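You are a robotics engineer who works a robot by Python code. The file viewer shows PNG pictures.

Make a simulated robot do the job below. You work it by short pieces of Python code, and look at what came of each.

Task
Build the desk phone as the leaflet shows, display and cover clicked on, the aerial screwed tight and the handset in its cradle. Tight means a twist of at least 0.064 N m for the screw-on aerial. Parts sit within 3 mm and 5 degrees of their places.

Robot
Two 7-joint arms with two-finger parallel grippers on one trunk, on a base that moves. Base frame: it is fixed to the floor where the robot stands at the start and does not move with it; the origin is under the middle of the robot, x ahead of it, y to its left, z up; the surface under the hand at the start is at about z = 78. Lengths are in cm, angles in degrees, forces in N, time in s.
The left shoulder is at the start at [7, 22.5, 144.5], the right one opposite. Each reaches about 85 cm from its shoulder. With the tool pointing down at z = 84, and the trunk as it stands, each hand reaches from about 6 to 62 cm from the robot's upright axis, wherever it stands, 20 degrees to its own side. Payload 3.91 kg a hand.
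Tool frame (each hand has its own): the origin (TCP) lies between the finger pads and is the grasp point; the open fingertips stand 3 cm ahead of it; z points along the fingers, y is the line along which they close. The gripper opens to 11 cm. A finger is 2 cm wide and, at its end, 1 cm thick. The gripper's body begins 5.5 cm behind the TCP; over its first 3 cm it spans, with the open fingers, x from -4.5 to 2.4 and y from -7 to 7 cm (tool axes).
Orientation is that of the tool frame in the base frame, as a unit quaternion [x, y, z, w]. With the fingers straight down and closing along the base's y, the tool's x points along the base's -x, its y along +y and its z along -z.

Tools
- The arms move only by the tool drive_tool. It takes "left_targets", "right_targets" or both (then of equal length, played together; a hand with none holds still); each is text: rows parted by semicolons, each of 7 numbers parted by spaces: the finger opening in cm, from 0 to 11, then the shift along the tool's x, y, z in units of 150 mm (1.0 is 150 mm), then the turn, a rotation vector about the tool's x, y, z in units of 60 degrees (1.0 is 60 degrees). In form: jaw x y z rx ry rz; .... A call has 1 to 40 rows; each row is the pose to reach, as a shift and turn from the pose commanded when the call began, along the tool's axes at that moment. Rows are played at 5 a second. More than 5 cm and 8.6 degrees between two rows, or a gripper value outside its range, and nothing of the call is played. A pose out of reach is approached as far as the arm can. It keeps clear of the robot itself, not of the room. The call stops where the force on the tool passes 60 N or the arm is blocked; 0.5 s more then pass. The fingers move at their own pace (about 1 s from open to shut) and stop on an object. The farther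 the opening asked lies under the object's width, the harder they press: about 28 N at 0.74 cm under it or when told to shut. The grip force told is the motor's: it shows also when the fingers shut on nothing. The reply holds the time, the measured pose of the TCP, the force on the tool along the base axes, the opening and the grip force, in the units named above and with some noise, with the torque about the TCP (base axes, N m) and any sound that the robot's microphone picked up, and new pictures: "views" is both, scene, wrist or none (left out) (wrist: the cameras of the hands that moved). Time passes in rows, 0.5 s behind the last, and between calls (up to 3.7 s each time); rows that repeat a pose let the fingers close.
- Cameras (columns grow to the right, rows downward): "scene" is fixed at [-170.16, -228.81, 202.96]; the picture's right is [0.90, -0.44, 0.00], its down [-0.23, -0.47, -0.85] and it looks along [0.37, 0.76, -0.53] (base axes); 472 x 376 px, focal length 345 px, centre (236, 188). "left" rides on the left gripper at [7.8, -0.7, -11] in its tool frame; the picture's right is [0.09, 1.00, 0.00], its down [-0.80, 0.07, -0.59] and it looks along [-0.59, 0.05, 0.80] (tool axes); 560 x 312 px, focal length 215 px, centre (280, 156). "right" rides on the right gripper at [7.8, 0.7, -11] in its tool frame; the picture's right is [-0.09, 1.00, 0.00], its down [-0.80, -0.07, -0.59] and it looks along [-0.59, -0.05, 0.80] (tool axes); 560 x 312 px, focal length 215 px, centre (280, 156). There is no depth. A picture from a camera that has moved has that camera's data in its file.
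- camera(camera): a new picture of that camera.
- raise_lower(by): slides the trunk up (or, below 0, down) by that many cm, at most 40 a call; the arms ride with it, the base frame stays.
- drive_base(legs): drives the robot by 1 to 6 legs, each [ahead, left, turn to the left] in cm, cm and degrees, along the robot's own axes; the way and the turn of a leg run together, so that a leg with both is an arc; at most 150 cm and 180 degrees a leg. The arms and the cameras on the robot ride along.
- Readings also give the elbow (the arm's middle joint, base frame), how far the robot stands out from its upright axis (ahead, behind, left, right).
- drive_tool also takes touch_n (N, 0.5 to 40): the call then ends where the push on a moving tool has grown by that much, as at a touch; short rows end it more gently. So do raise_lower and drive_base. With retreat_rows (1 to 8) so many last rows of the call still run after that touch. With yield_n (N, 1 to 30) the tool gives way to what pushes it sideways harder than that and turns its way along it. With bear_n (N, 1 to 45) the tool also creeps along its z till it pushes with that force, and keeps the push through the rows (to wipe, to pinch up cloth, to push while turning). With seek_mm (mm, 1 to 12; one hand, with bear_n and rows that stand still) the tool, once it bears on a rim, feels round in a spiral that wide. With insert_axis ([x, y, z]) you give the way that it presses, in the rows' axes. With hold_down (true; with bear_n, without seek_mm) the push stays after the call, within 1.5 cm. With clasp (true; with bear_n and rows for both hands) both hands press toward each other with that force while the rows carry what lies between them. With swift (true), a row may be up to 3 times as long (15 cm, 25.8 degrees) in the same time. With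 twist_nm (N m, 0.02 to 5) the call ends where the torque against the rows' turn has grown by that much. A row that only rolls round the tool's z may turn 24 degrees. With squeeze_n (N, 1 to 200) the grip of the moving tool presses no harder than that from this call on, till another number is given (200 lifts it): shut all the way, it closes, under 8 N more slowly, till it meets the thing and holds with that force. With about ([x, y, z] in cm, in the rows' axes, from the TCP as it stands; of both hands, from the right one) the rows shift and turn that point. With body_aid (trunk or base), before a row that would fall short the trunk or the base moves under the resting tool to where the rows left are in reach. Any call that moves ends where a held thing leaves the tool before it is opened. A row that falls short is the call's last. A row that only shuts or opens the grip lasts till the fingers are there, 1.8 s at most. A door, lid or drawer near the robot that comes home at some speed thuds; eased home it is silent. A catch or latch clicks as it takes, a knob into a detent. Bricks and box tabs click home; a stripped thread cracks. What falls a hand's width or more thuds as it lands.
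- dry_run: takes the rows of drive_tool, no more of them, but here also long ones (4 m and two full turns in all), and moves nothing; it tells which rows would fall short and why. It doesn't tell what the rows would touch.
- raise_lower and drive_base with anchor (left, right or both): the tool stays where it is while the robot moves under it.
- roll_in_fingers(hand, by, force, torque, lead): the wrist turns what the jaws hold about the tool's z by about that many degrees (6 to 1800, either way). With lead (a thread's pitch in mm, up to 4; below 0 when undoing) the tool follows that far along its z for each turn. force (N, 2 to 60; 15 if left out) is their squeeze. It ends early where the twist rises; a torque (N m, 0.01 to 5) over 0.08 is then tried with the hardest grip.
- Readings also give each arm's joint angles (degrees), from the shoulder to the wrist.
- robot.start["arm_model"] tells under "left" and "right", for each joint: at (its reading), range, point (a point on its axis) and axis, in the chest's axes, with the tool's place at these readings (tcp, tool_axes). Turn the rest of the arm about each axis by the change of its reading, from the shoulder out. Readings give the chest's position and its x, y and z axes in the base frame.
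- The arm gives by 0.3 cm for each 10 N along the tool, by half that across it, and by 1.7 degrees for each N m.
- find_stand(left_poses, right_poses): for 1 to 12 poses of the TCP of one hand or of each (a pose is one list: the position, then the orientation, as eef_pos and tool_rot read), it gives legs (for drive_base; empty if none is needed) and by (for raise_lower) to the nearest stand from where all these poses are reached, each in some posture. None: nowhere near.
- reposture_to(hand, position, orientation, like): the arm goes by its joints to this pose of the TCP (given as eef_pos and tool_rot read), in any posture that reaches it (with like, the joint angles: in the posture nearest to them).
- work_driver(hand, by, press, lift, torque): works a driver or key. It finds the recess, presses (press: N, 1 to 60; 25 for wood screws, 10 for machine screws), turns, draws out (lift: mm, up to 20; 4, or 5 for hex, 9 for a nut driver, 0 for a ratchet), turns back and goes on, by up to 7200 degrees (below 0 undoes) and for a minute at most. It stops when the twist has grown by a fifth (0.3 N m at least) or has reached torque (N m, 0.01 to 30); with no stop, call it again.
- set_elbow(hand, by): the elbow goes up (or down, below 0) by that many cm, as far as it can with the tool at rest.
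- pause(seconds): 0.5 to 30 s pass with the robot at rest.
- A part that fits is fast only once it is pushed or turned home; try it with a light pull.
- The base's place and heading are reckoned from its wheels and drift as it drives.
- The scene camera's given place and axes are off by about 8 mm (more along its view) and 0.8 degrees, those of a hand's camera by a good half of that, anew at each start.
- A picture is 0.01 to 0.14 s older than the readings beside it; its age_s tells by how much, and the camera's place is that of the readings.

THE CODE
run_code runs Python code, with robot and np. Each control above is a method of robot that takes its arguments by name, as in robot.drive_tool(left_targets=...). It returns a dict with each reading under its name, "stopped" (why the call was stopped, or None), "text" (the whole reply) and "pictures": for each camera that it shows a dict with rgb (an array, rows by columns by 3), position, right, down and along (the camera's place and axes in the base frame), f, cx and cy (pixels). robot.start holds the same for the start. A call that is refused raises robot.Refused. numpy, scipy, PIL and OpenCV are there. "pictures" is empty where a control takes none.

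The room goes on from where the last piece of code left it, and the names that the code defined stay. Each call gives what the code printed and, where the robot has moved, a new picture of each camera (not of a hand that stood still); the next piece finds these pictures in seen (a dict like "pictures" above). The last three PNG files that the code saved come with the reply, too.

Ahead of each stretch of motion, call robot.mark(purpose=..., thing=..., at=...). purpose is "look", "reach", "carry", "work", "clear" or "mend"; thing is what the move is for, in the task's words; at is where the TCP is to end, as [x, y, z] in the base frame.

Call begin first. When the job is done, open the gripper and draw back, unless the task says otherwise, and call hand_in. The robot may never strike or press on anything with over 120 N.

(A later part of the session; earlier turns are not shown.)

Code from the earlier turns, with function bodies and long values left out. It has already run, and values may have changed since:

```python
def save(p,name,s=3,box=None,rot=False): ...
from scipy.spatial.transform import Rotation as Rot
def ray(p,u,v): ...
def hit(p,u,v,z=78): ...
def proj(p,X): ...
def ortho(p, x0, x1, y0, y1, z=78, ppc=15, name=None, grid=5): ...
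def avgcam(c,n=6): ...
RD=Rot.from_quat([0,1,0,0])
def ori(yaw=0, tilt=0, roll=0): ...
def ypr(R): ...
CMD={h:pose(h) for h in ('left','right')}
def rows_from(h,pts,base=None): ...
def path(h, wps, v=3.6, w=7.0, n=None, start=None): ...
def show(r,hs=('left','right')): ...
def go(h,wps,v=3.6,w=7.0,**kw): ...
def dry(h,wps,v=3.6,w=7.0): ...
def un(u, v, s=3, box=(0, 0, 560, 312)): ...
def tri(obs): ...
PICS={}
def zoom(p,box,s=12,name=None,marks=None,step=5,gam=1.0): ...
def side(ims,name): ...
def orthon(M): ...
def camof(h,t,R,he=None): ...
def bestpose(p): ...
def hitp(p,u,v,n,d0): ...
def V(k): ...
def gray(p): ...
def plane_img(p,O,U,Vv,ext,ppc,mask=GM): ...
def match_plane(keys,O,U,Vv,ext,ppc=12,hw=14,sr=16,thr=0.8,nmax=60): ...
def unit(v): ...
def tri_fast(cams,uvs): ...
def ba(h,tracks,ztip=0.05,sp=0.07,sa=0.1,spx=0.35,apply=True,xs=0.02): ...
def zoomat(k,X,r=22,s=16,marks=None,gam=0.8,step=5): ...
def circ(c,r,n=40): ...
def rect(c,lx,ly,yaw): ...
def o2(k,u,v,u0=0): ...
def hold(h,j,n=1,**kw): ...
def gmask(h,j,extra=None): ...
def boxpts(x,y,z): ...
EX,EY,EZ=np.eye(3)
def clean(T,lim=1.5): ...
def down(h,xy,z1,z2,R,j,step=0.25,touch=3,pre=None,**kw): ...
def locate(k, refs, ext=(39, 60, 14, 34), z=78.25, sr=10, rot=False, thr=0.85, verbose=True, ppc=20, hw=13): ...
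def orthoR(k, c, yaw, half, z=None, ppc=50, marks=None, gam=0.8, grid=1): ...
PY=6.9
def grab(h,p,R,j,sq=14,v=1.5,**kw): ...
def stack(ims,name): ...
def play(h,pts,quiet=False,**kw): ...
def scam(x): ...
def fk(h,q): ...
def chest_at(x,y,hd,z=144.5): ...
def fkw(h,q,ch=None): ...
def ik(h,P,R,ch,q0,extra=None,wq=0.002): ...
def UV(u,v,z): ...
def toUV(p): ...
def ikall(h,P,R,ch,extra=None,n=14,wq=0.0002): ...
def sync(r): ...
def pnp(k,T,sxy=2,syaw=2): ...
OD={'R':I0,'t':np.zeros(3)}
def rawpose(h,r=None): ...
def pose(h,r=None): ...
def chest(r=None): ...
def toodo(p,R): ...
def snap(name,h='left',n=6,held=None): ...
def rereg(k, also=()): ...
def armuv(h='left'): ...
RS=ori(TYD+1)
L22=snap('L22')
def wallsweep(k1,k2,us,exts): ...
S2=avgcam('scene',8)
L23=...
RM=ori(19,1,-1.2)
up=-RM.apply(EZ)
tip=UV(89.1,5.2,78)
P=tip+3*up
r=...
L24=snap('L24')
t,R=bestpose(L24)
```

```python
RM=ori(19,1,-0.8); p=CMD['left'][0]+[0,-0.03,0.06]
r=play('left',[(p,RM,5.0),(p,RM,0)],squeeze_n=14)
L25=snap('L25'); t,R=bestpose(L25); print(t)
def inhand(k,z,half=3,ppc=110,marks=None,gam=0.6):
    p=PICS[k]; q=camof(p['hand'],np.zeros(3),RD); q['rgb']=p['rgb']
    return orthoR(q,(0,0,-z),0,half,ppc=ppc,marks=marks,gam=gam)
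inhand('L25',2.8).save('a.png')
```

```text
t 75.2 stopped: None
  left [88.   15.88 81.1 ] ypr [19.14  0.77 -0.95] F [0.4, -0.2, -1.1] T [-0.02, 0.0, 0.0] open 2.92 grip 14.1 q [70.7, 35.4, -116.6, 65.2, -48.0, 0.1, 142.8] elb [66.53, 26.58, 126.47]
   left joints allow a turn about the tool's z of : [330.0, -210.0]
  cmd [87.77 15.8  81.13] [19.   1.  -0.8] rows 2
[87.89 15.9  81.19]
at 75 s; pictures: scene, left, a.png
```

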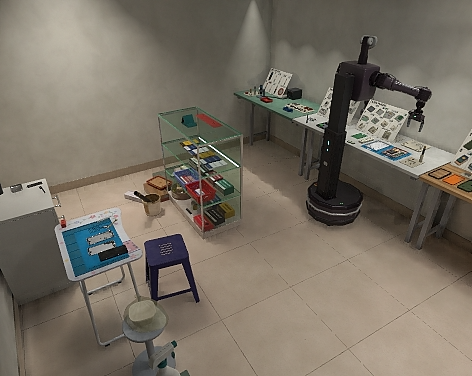

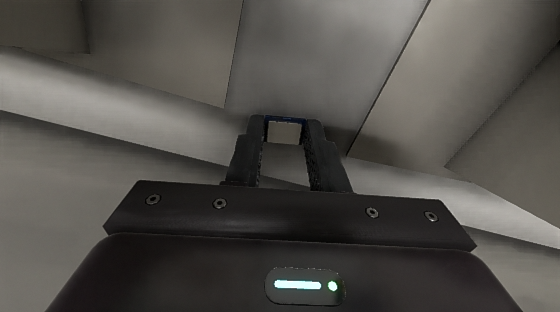

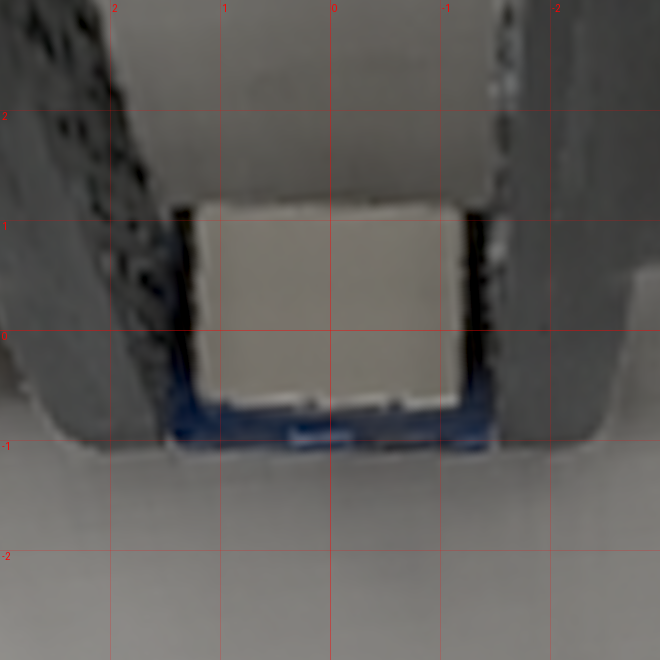

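```python
robot.mark(purpose='carry',thing='radio module',at=[46.3,21.25,81.4])
r=play('left',[((87.78,15.8,82.2),ori(18.5,1,-1.1),0),((87.82,15.8,83.3),ori(15,0.6,-1.2),0),((87.92,15.7,84.6),ori(11,0.3,-0.6),0),(UV(89.3,4.7,86.5),RS,0)]+[(UV(89.35,4.45,z),RS,0) for z in (89,92,95,98,100)],touch_n=4); armuv()
if not r['stopped']:
    r=go('left',[(UV(89.3,4.6,104),RS,0),(UV(88,5.2,108.5),RS,0)],v=2.5); armuv()
    L26=snap('L26'); inhand('L26',2.8).save('a.png')
```

```text
t 83.2 stopped: None
  left [ 88.16  15.22 100.02] ypr [ 8.16 -0.24 -0.1 ] F [-0.7, 0.2, 1.3] T [-0.03, 0.03, 0.02] open 2.92 grip 14.0 q [93.4, 46.7, -112.7, 88.9, -69.7, 2.8, 140.2] elb [64.72, 31.02, 136.78]
   left joints allow a turn about the tool's z of : [320.0, -30.0]
  cmd [ 88.18  15.08 100.  ] [ 7.85 -0.    0.  ] rows 9
  uv tcp [ 89.34   4.59 100.02] elbow,j5,j6 [[69.7, 23.0, 136.3], [89.1, 4.4, 126.5], [89.4, 4.6, 119.0]]
t 84.9 stopped: None
  left [ 86.81  15.69 108.67] ypr [ 8.04 -0.35 -0.09] F [0.0, -0.2, -0.2] T [0.02, 0.01, 0.0] open 2.92 grip 13.5 q [109.6, 49.9, -118.3, 97.8, -75.3, 10.7, 144.2] elb [62.87, 32.14, 141.71]
   left joints allow a turn about the tool's z of : [320.0, -30.0]
  cmd [ 86.75  15.66 108.5 ] [ 7.85 -0.    0.  ] rows 6
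  uv tcp [ 88.06   5.22 108.67] elbow,j5,j6 [[67.8, 24.5, 141.8], [87.0, 4.4, 135.1], [88.1, 5.3, 127.7]]
at 85 s; pictures: scene, left, a.png
```

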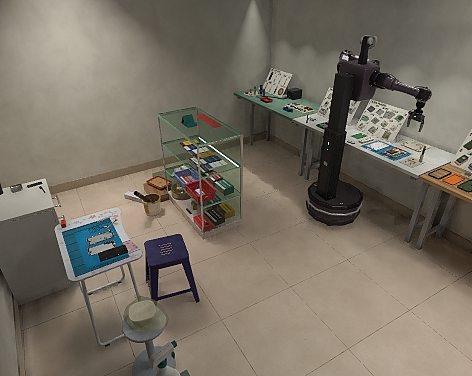

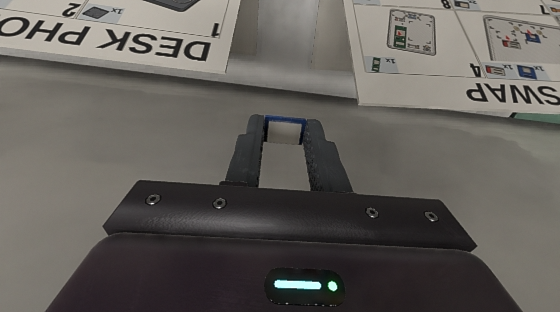

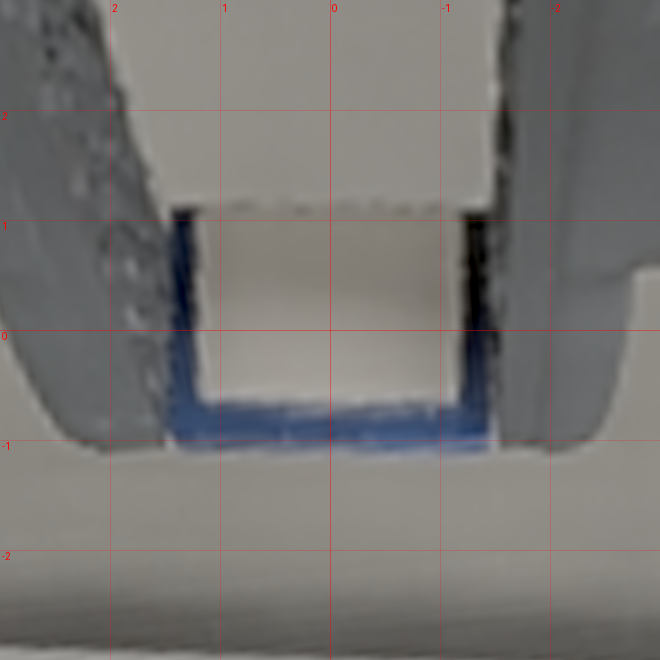

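```python
r=robot.drive_base(legs=[[-25.5,1,0]]); sync(r)
def LOC(a,b,z=0,yaw=6.7): return np.array([49,24,z])+Rot.from_euler('z',yaw,degrees=True).apply([a,b,0])
PM=LOC(-3.07,-2.5); print(PM)
RP=ori(PY,0.8,-0.8)
wps=[((52,19,96),ori(PY),0),((PM[0],PM[1],85),RP,0)]
d=dry('left',wps)
if 'every row' in d['text']:
    r=go('left',wps)
    L27=snap('L27',held=boxpts((-1.2,1.2),(-1.5,1.5),(2.4,3.2))); print(bestpose(L27)[0])
    locate('L27',['L6','L7','L4','L3','L0'],sr=26,rot=True); locate('L27',['L6','L7','L4','L3','L0'],sr=8,rot=True)
    orthoR('L27',(49,24,78.3),6.7,(10,9),ppc=50).save('a.png')
```

```text
t 87.3 stopped: None
  left [ 61.59  16.75 108.7 ] ypr [ 8.16 -0.24 -0.1 ] F [0.1, 0.2, 0.4] T [0.0, -0.01, -0.01] open 2.92 grip 13.7 q [109.6, 50.0, -118.2, 97.8, -75.3, 10.6, 144.2] elb [37.52, 32.83, 141.79]
  right [ 55.96 -43.27  97.04] ypr [-0.1  -0.11  0.  ] F [0.2, 0.0, -0.6] T [0.01, 0.03, 0.0] open 11.01 grip 0.0 q [68.4, 63.6, -85.5, 99.1, -76.6, -11.7, 123.7] elb [32.6, -59.77, 130.55]
{'robot x, y, heading': [11.05, -11.43, 0.3], 'chest position': [11.61, -11.46, 135.97], 'stands out': [54.9, 26.5, 52.2, 55.4]}
[46.24 21.16  0.  ]
10 rows: every row is in reach
t 89.9 stopped: None
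  left [46.22 21.08 84.97] ypr [ 7.01  0.64 -0.73] F [-0.2, -0.6, -0.3] T [-0.04, 0.06, 0.04] open 2.92 grip 13.7 q [73.8, 65.2, -121.8, 104.7, -44.3, -17.2, 131.0] elb [30.85, 37.36, 131.08]
   left joints allow a turn about the tool's z of : [310.0, -40.0]
  cmd [46.24 21.16 85.  ] [ 6.9  0.8 -0.8] rows 10
[46.12 21.1  84.97]
L27 n 1 med 0.0 corr [ 0.31 -0.67 -0.   -0.   -0.   -0.29] fit [46.43 20.43 84.97] [ 6.7   0.62 -0.76] fit-cmd [ 0.19 -0.73 -0.03]
L27 n 1 med 0.0 corr [ 0.  0.  0.  0. -0. -0.] fit [46.43 20.43 84.97] [ 6.7   0.62 -0.76] fit-cmd [ 0.19 -0.73 -0.03]
at 90 s; pictures: scene, right, left, a.png
```

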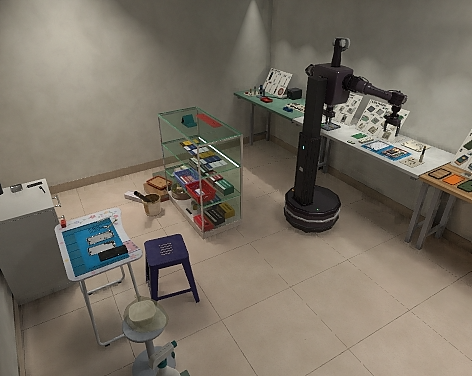

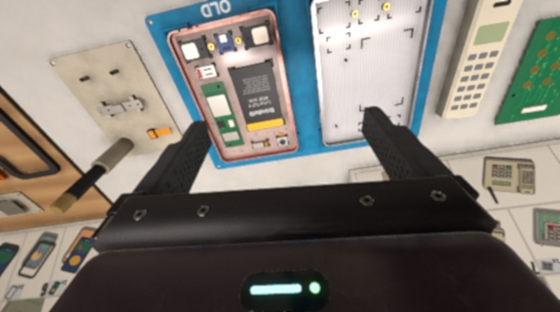

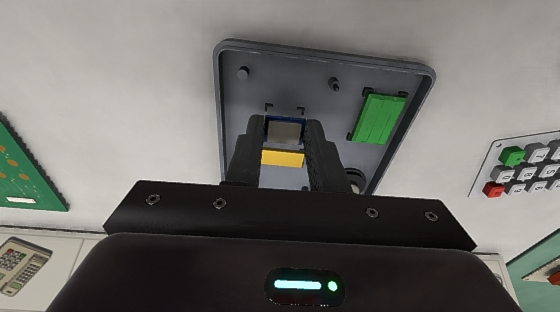

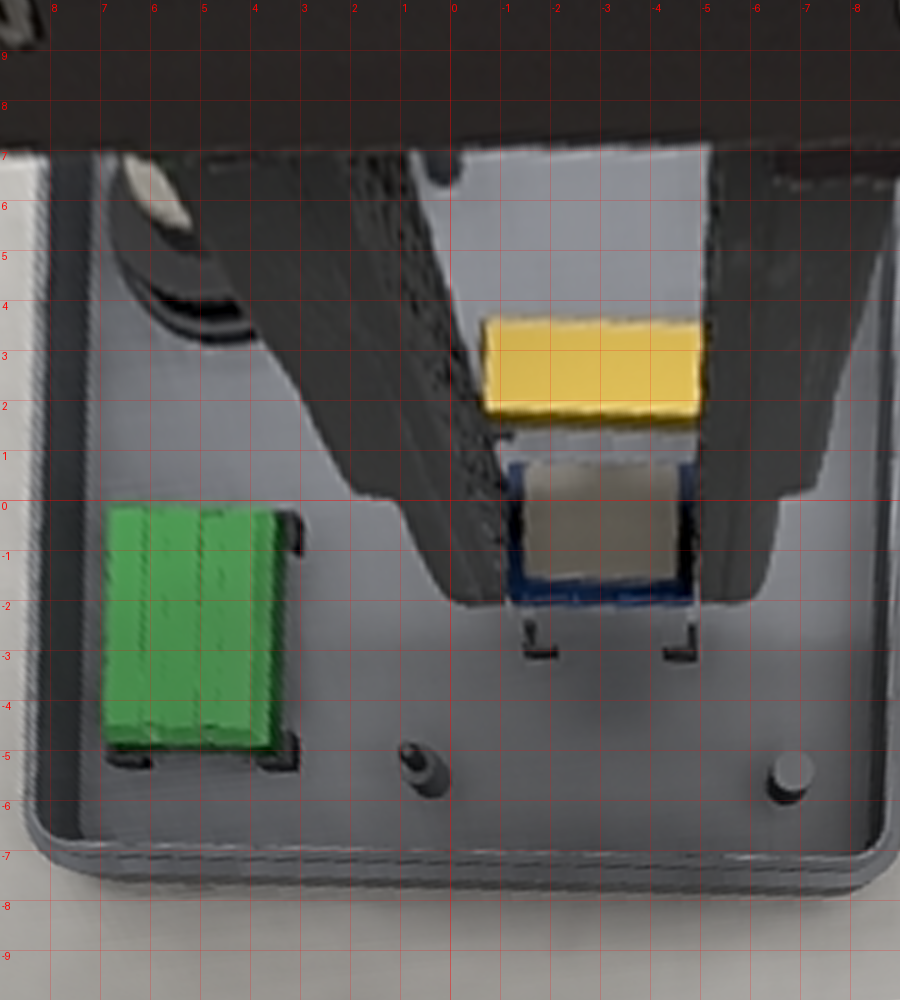

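```python
R3=snap('R3','right')
t,R=L27['fit']; L27['fit']=(t-(LOC(1.27,-0.7)-LOC(0,0)),Rot.from_euler('z',1.1,degrees=True)*R)
locate('L27',['L6','L7','L4','L3','L0','L20','L2'],ext=(38,68,-15,56),sr=8,rot=True,ppc=16)
rereg('L27',['R3'])
CMD['left']=(L27['fit'][0],OD['R']*OD['R'].inv()*CMD['left'][1]); print(ypr(CMD['left'][1]))
ms=[rect(LOC(-3.07,-2.5,78.35),2.3,3.05,PY)]
side([orthoR(k,LOC(-4.5,-2.5,78.35),PY,(5.5,4.5),ppc=60,marks=ms,gam=0.6) for k in('L27','L4','L16')],'a.png')
inhand('L27',2.75).save('b.png')
```

```text
L27 n 15 med 0.34 corr [ 0.09 -0.06  0.03  0.01  0.02 -0.  ] fit [45.18 20.92 85.  ] [ 7.79  0.61 -0.74] fit-cmd [-1.06 -0.24  0.  ]
OD [ 0.23 -0.2   0.  ] [0.   0.   0.36]
[ 7.71  0.8  -0.8 ]
at 90 s; pictures: a.png, b.png
```

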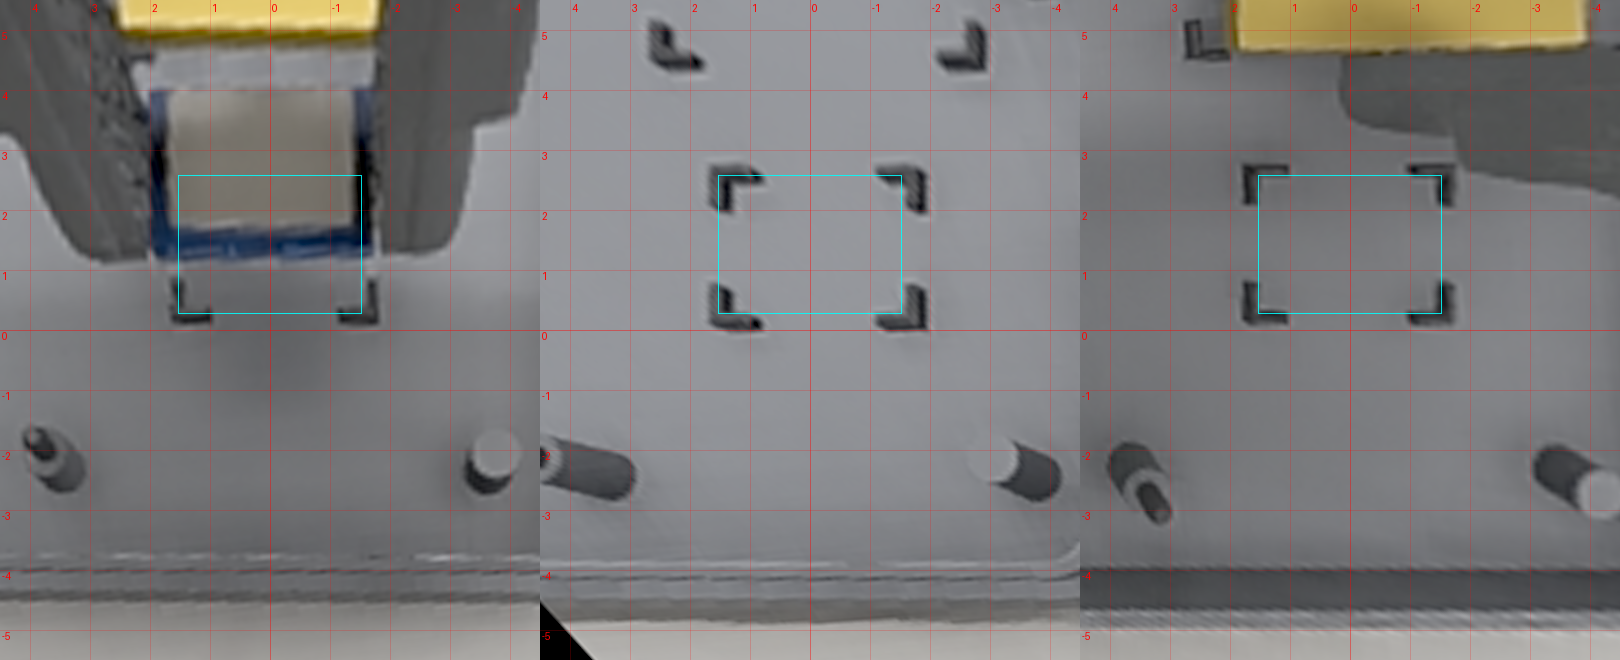

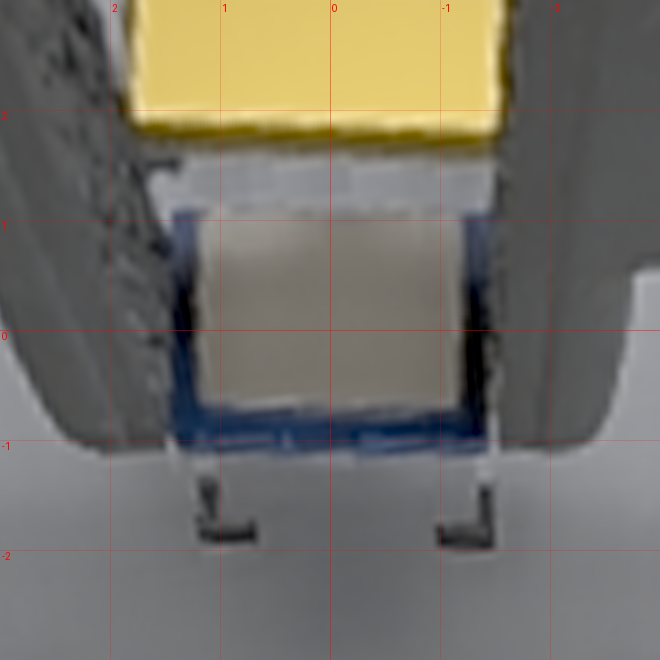

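```python
P=LOC(-3.19,-2.52,82.0)
r=go('left',[(P+[0,0,0.8],RP,0),(P,RP,0)],v=1.2)
L28=snap('L28',held=boxpts((-1.2,1.2),(-1.5,1.5),(2.4,3.2)))
locate('L28',['L27','L6','L4','L3','L0','L16'],ext=(38,68,-15,56),ppc=16)
t,R=L28['fit']; mc=t+R.apply([-0.08,0,3.07]); print('module centre',mc,'pocket',LOC(-3.07,-2.56))
side([orthoR('L28',LOC(-3.07,-2.56,78.35),PY,3,ppc=120,marks=[rect([mc[0],mc[1],78.35],2.1,2.92,ypr(R)[0])],gam=0.55),zoom(L28,(255,100,315,150),14,gam=0.5)],'a.png')
```

```text
t 91.4 stopped: None
  left [46.32 21.1  81.91] ypr [ 7.03  1.08 -1.1 ] F [0.1, -0.4, -1.1] T [-0.02, -0.02, 0.04] open 2.92 grip 13.9 q [69.8, 61.0, -121.8, 98.2, -40.0, -15.8, 128.7] elb [32.66, 36.63, 129.3]
   left joints allow a turn about the tool's z of : [310.0, -50.0]
  cmd [46.13 21.13 82.  ] [ 6.9  0.8 -0.8] rows 5
L28 n 8 med 0.24 corr [-0.06  0.03  0.1   0.06  0.05 -0.11] fit [46.14 21.14 81.99] [ 6.9   0.96 -1.04] fit-cmd [ 0.01  0.02 -0.01]
module centre [46.28 21.1  78.92] pocket [46.25 21.1   0.  ]
at 91 s; pictures: scene, left, a.png
```

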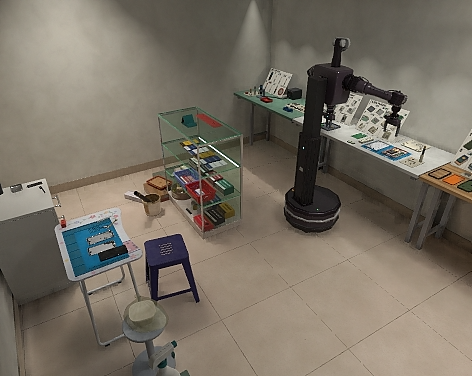

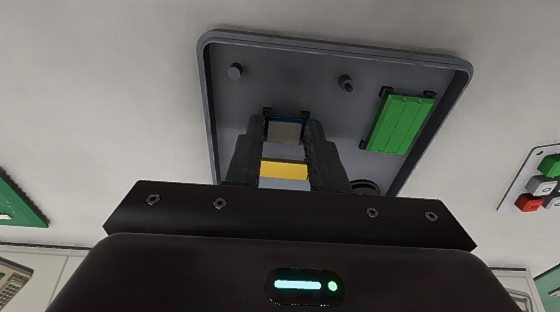

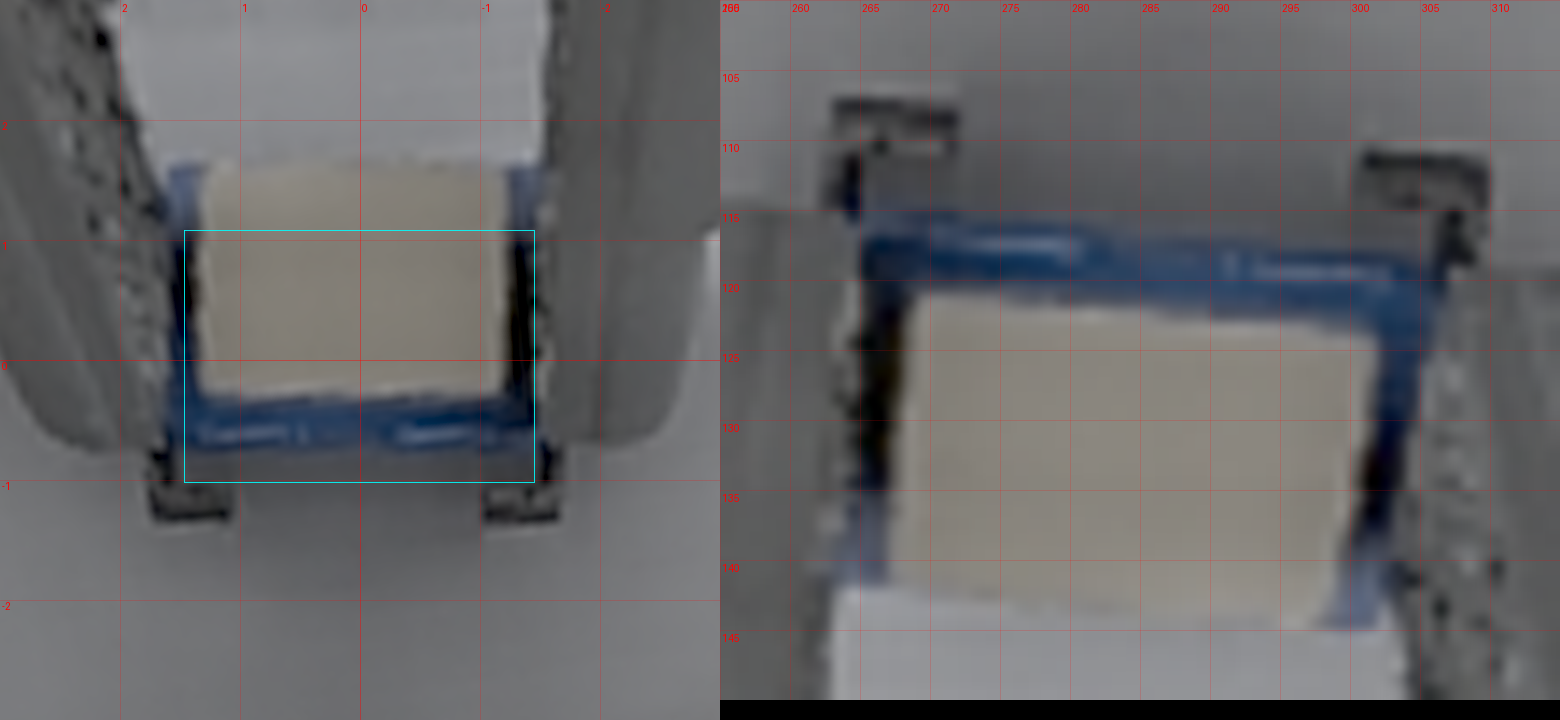

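```python
p=CMD['left'][0]+[-0.02,0.04,0]
r=down('left',p[:2],81.85,80.95,RP,0,step=0.13)
L29=snap('L29',held=boxpts((-1.2,1.2),(-1.5,1.5),(2.4,3.2)))
locate('L29',['L27','L28','L6','L4','L3','L0','L16'],ext=(38,68,-15,56),ppc=16)
t,R=L29['fit']; mc=t+R.apply([-0.08,0,3.07]); print('module centre',mc)
side([orthoR('L29',LOC(-3.07,-2.56,78.35),PY,3,ppc=120,gam=0.55),zoom(L29,(255,100,315,150),14,gam=0.5)],'a.png')
side([orthoR(k,(59.4,-7.6,78.43),7,(8.5,5.5),ppc=48) for k in('L2','L4','L20')],'b.png')
```

```text
t 92.8 stopped: stopped in row 5 (left hand): the force on the tool changed by as much as was asked; the commanded pose now lies on the row's line, as far along as the tool got
  left [46.19 21.12 81.56] ypr [ 7.03  1.08 -1.1 ] F [0.6, 0.1, -0.6] T [-0.01, -0.01, 0.01] open 2.92 grip 13.9 q [69.3, 60.8, -121.7, 97.8, -39.5, -15.8, 128.5] elb [32.24, 36.55, 129.12]
   left joints allow a turn about the tool's z of : [310.0, -50.0]
   stopped in row 5 (left hand) : the force on the tool changed by as much as was asked; the commanded pose now lies on the row's line, as far along as the tool got
  cmd [46.11 21.17 81.56] [ 6.9  0.8 -0.8] rows 7
L29 n 13 med 0.18 corr [ 0.    0.11  0.09  0.03  0.04 -0.06] fit [46.09 21.2  81.68] [ 6.92  0.92 -1.04] fit-cmd [-0.01  0.03  0.12]
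module centre [46.23 21.16 78.61]
at 93 s; pictures: scene, left, a.png, b.png
```

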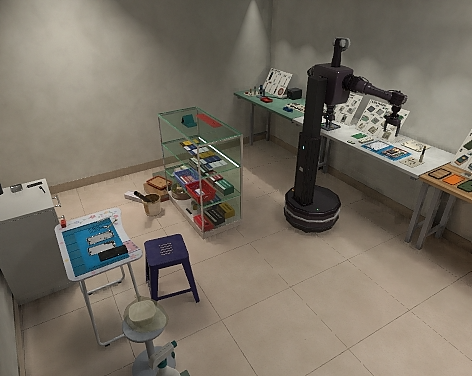

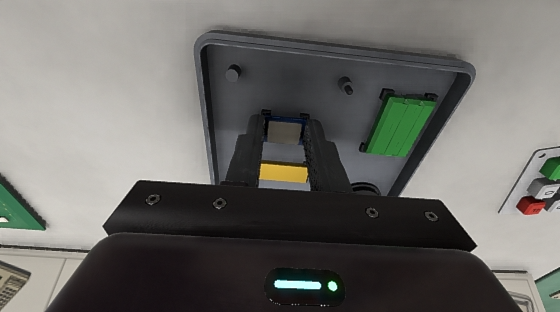

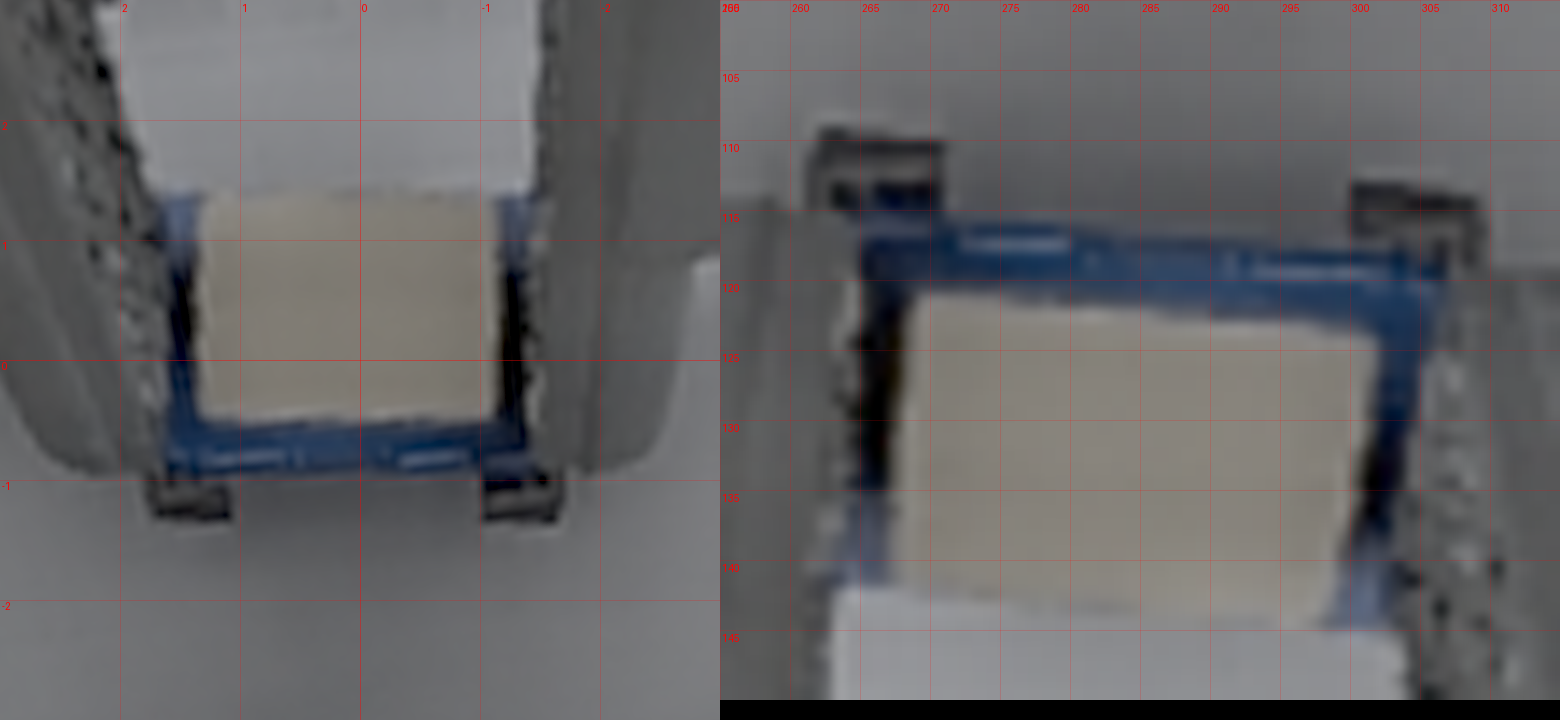

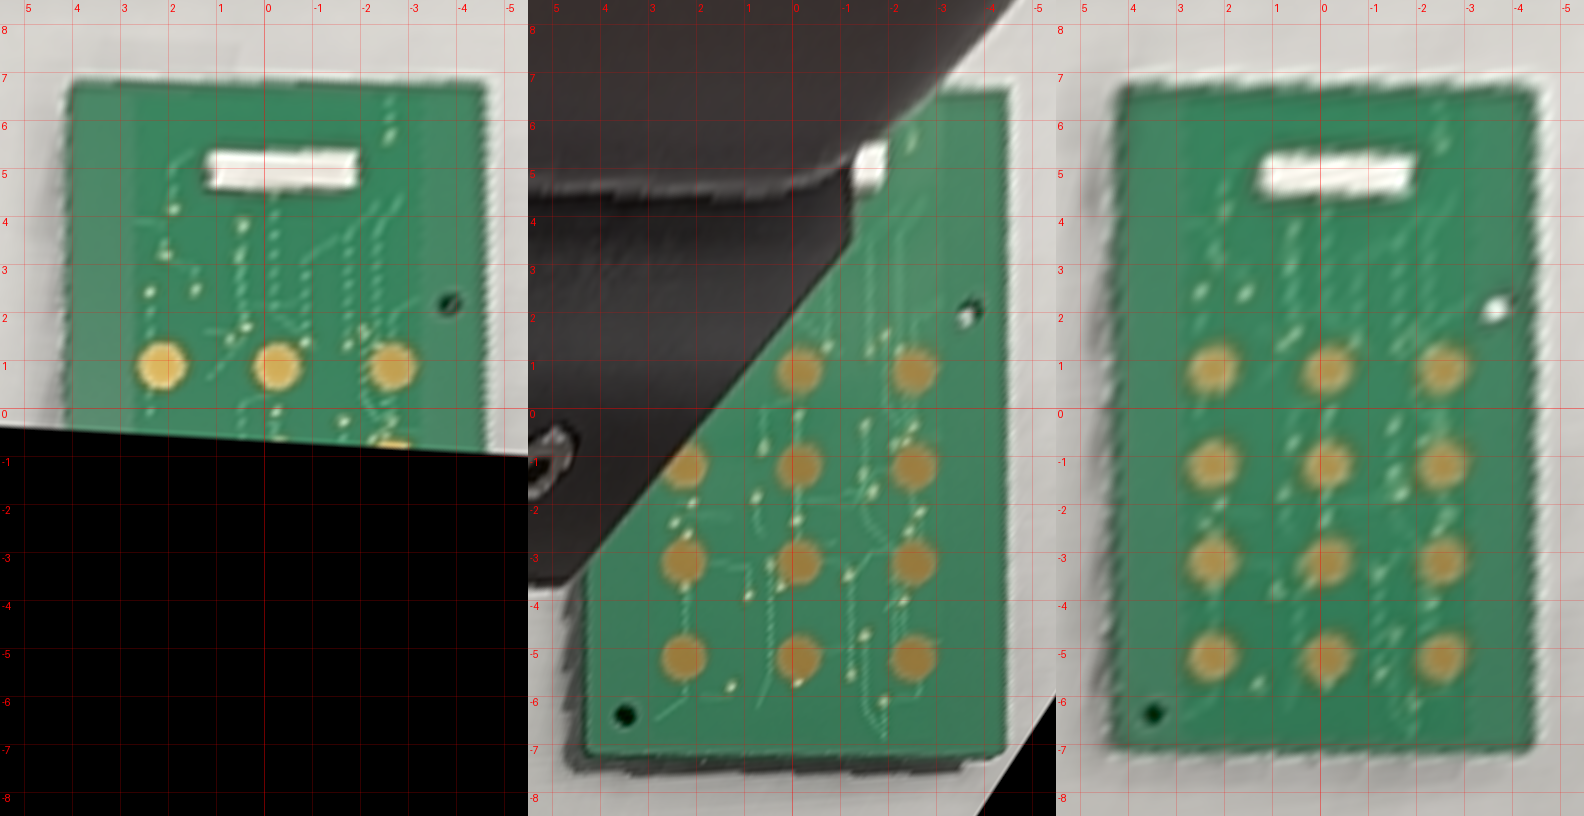

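```python
p=CMD['left'][0]+[-0.08,-0.05,0]
r=down('left',p[:2],81.55,80.95,RP,0,step=0.12,pre=[((p[0],p[1],81.62),RP,0)])
L30=snap('L30',held=boxpts((-1.2,1.2),(-1.5,1.5),(2.4,3.2)))
locate('L30',['L27','L28','L6','L4','L3','L0','L16'],ext=(38,68,-15,56),ppc=16)
side([orthoR('L30',LOC(-3.07,-2.56,78.35),PY,3,ppc=120,gam=0.55),zoom(L30,(255,100,315,150),14,gam=0.5)],'a.png')
```

```text
t 94.1 stopped: stopped in row 4 (left hand): the force on the tool changed by as much as was asked; the commanded pose now lies on the row's line, as far along as the tool got
  left [46.22 21.13 81.67] ypr [ 7.03  1.09 -0.98] F [0.4, -0.6, 0.2] T [-0.04, -0.01, -0.04] open 2.92 grip 13.8 q [69.3, 60.9, -121.6, 97.7, -39.6, -15.7, 128.4] elb [32.24, 36.55, 129.12]
   left joints allow a turn about the tool's z of : [310.0, -50.0]
   stopped in row 4 (left hand) : the force on the tool changed by as much as was asked; the commanded pose now lies on the row's line, as far along as the tool got
  cmd [46.11 21.17 81.56] [ 6.9  0.8 -0.8] rows 7
L30 n 17 med 0.21 corr [-0.02  0.07  0.03 -0.03  0.05 -0.05] fit [46.1  21.26 81.69] [ 6.92  0.94 -1.07] fit-cmd [-0.01  0.09  0.13]
at 94 s; pictures: scene, a.png
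```

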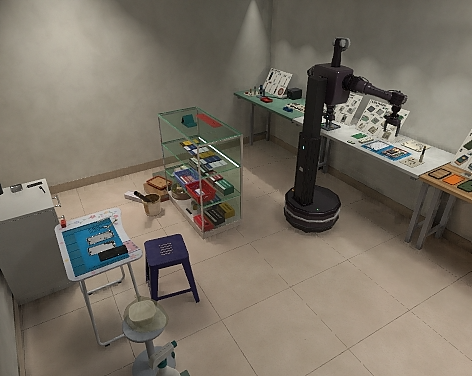

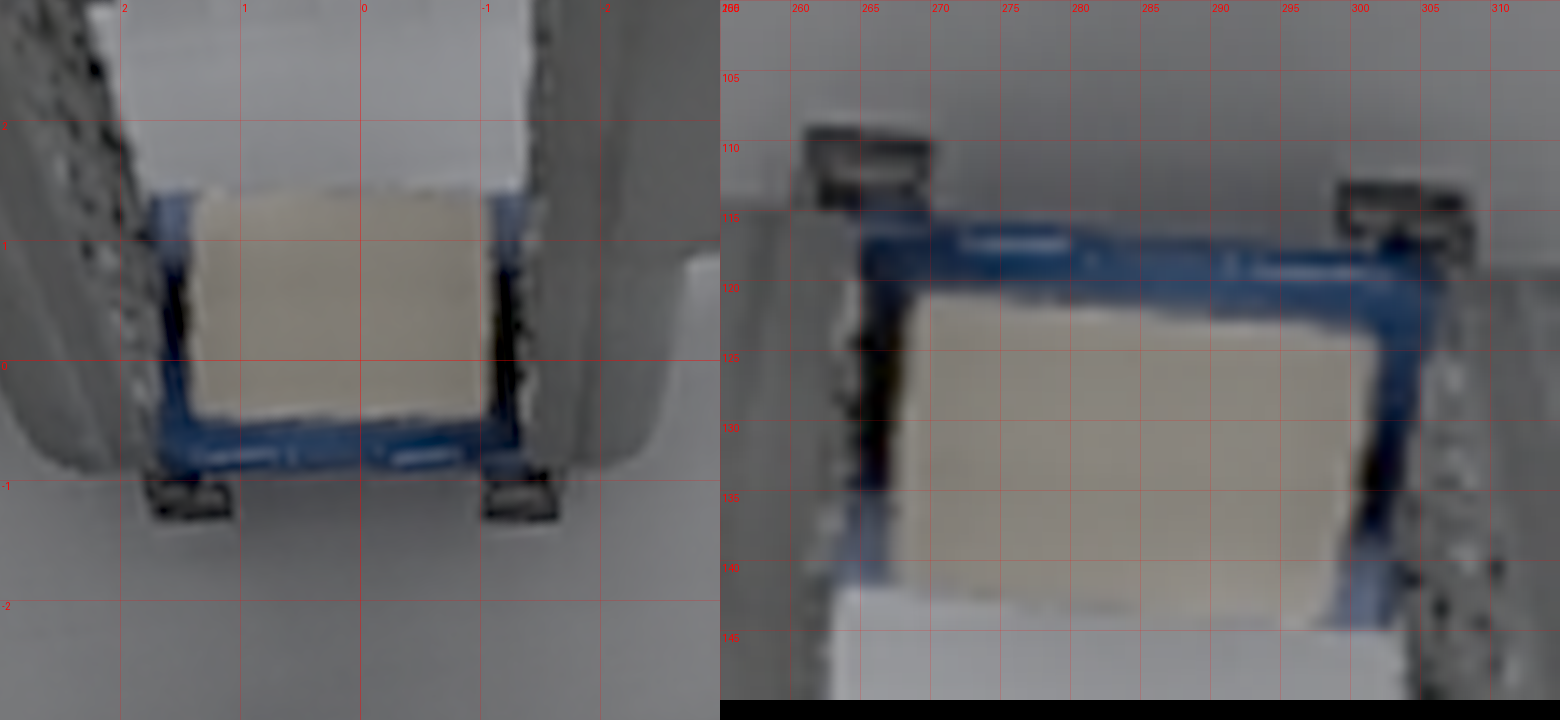

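```python
HM=boxpts((-1.2,1.2),(-1.5,1.5),(2.4,3.2)); REF=['L27','L28','L6','L4','L3','L0','L16']
p=CMD['left'][0].copy()
r=play('left',[(p+[0,0,0.15],RP,0),(p+[-0.08,-0.12,0.2],RP,0)])
L31=snap('L31',held=HM); locate('L31',REF,ext=(38,68,-15,56),ppc=16)
side([orthoR('L31',LOC(-3.07,-2.56,78.35),PY,3,ppc=120,gam=0.55),zoom(L31,(255,100,315,150),14,gam=0.5)],'a.png')
```

```text
t 94.8 stopped: None
  left [46.07 21.01 81.78] ypr [ 7.14  1.09 -0.98] F [-0.2, -0.5, -0.1] T [0.01, 0.03, 0.02] open 2.92 grip 14.2 q [69.4, 61.1, -121.5, 98.4, -39.8, -16.1, 128.6] elb [32.35, 36.84, 129.34]
   left joints allow a turn about the tool's z of : [310.0, -50.0]
  cmd [46.03 21.05 81.76] [ 6.9  0.8 -0.8] rows 2
L31 n 16 med 0.24 corr [-0.    0.08  0.03 -0.02  0.05 -0.1 ] fit [45.95 21.08 81.87] [ 6.95  0.94 -1.04] fit-cmd [-0.07  0.04  0.11]
at 95 s; pictures: scene, a.png
```

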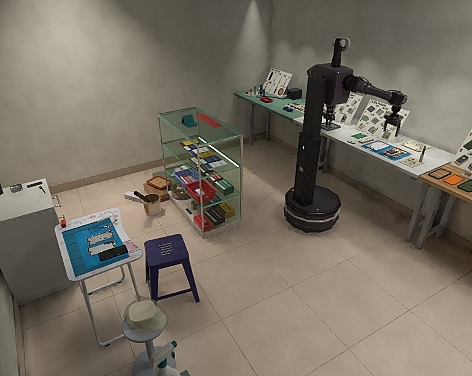

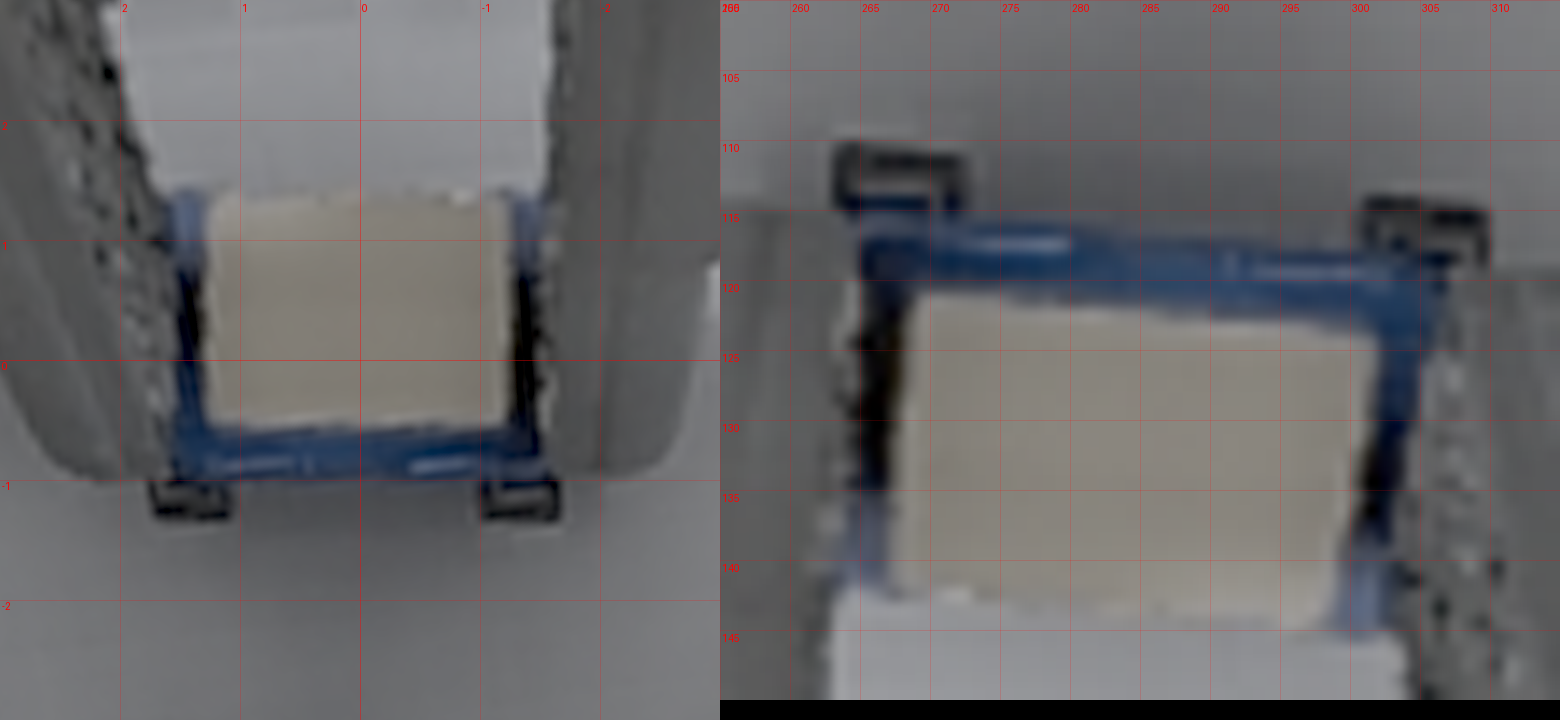

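```python
p=CMD['left'][0]+[0.05,0.02,0]
r=down('left',p[:2],81.65,80.95,RP,0,step=0.12)
L32=snap('L32',held=HM); locate('L32',REF,ext=(38,68,-15,56),ppc=16)
side([orthoR('L32',LOC(-3.07,-2.56,78.35),PY,3,ppc=120,gam=0.55),zoom(L32,(255,100,315,150),14,gam=0.5)],'a.png')
```

```text
t 96.0 stopped: stopped in row 3 (left hand): the force on the tool changed by as much as was asked; the commanded pose now lies on the row's line, as far along as the tool got
  left [46.15 21.12 81.7 ] ypr [ 7.03  1.08 -1.1 ] F [0.0, -0.3, -0.5] T [0.02, -0.01, 0.01] open 2.92 grip 13.2 q [69.1, 60.8, -121.4, 97.8, -39.7, -15.8, 128.5] elb [32.43, 36.66, 129.15]
   left joints allow a turn about the tool's z of : [310.0, -50.0]
   stopped in row 3 (left hand) : the force on the tool changed by as much as was asked; the commanded pose now lies on the row's line, as far along as the tool got
  cmd [46.07 21.06 81.66] [ 6.9  0.8 -0.8] rows 6
L32 n 17 med 0.21 corr [-0.    0.04 -0.02  0.04  0.03 -0.08] fit [46.09 21.15 81.68] [ 6.92  0.95 -1.05] fit-cmd [0.02 0.09 0.03]
at 96 s; pictures: scene, a.png
```

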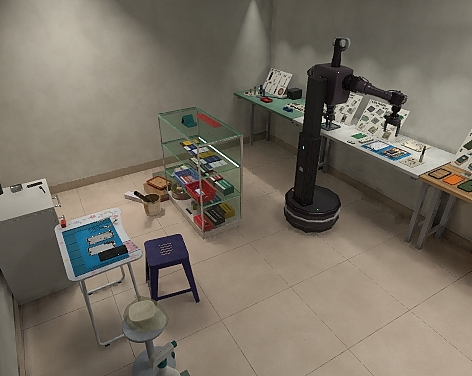

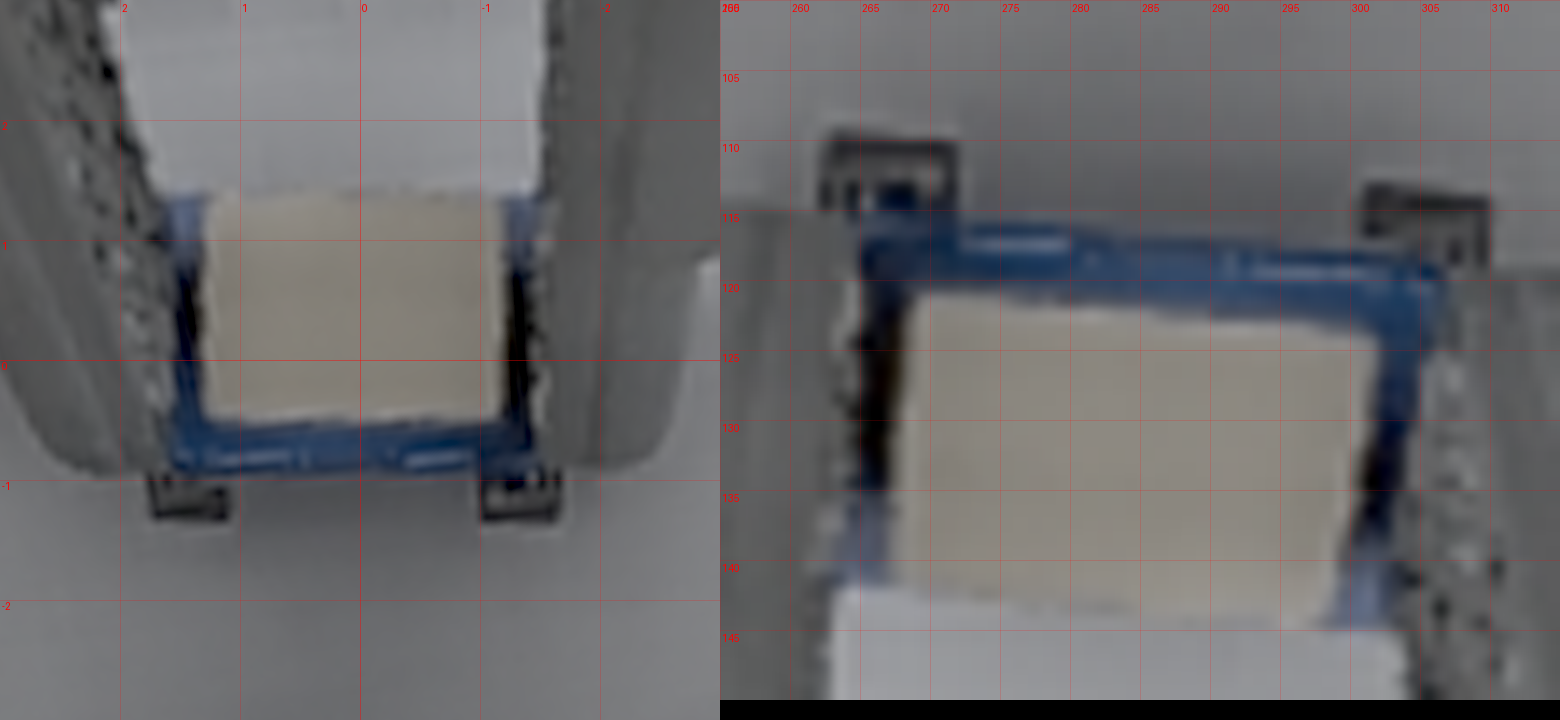

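```python
p=CMD['left'][0].copy()
r=play('left',[(p+[-0.03,0,0.12],RP,0),(p+[-0.09,0,0.1],RP,0),(p+[-0.09,0,-0.02],RP,0),(p+[-0.09,0,-0.14],RP,0),(p+[-0.09,0,-0.2],RP,0)])
L33=snap('L33',held=HM); locate('L33',REF,ext=(38,68,-15,56),ppc=16)
side([orthoR('L33',LOC(-3.07,-2.56,78.35),PY,3,ppc=120,gam=0.55),zoom(L33,(255,100,315,150),14,gam=0.5)],'a.png')
```

```text
t 97.0 stopped: None
  left [46.09 21.08 81.64] ypr [ 7.03  1.09 -0.98] F [-0.5, 0.7, 5.1] T [0.11, 0.06, -0.01] open 2.92 grip 13.7 q [68.9, 60.7, -121.3, 97.8, -39.7, -16.1, 128.6] elb [32.32, 36.89, 129.2]
   left joints allow a turn about the tool's z of : [310.0, -50.0]
  cmd [45.98 21.06 81.46] [ 6.9  0.8 -0.8] rows 5
L33 n 16 med 0.22 corr [ 0.01 -0.01 -0.    0.03  0.07 -0.06] fit [45.98 21.04 81.67] [ 6.89  0.93 -0.93] fit-cmd [-0.   -0.02  0.21]
at 97 s; pictures: scene, a.png
```

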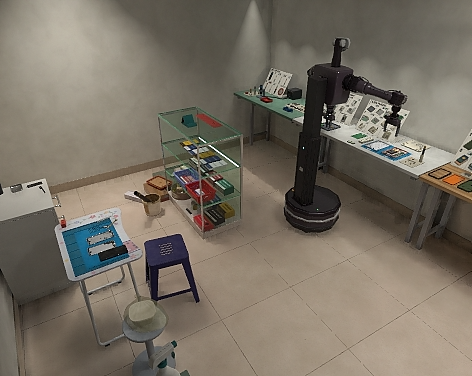

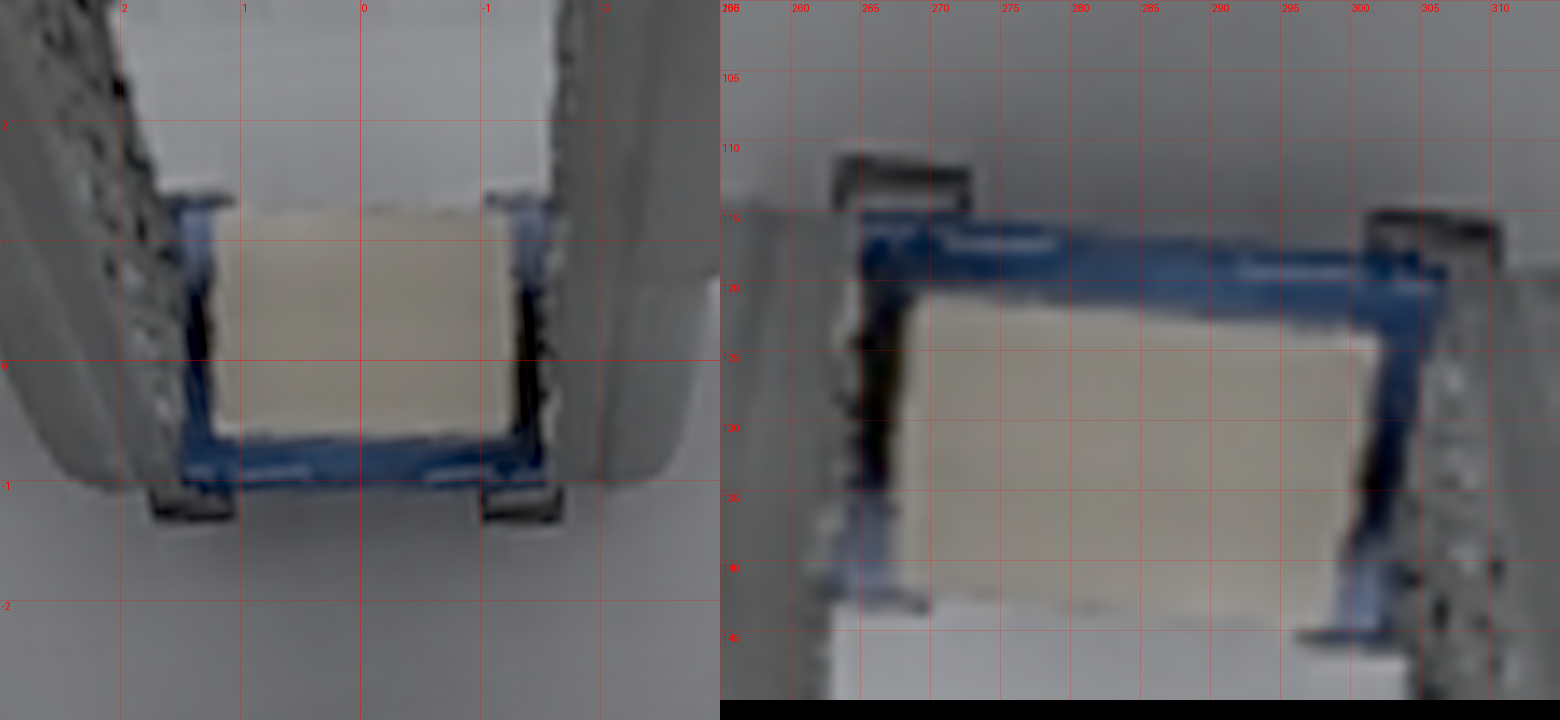

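```python
p=CMD['left'][0].copy()
r=play('left',[(p+[0.02,0.04,0.17],RP,0),(p+[0.03,0.07,0.2],RP,0)])
L34=snap('L34',held=HM); locate('L34',REF,ext=(38,68,-15,56),ppc=16)
side([orthoR('L34',LOC(-3.07,-2.56,78.35),PY,3,ppc=120,gam=0.55),zoom(L34,(255,100,315,150),14,gam=0.5)],'a.png')
```

```text
t 97.7 stopped: None
  left [45.97 21.07 81.56] ypr [ 7.03  1.2  -1.1 ] F [0.5, -0.2, 0.5] T [0.01, -0.02, -0.02] open 2.92 grip 13.6 q [69.0, 61.1, -121.3, 98.1, -39.6, -16.1, 128.4] elb [32.46, 36.88, 129.12]
   left joints allow a turn about the tool's z of : [310.0, -50.0]
  cmd [46.01 21.13 81.66] [ 6.9  0.8 -0.8] rows 2
L34 n 17 med 0.27 corr [-0.    0.09  0.06  0.05  0.09 -0.05] fit [45.92 21.14 81.69] [ 6.91  1.   -1.05] fit-cmd [-0.09  0.01  0.04]
at 98 s; pictures: scene, a.png
```

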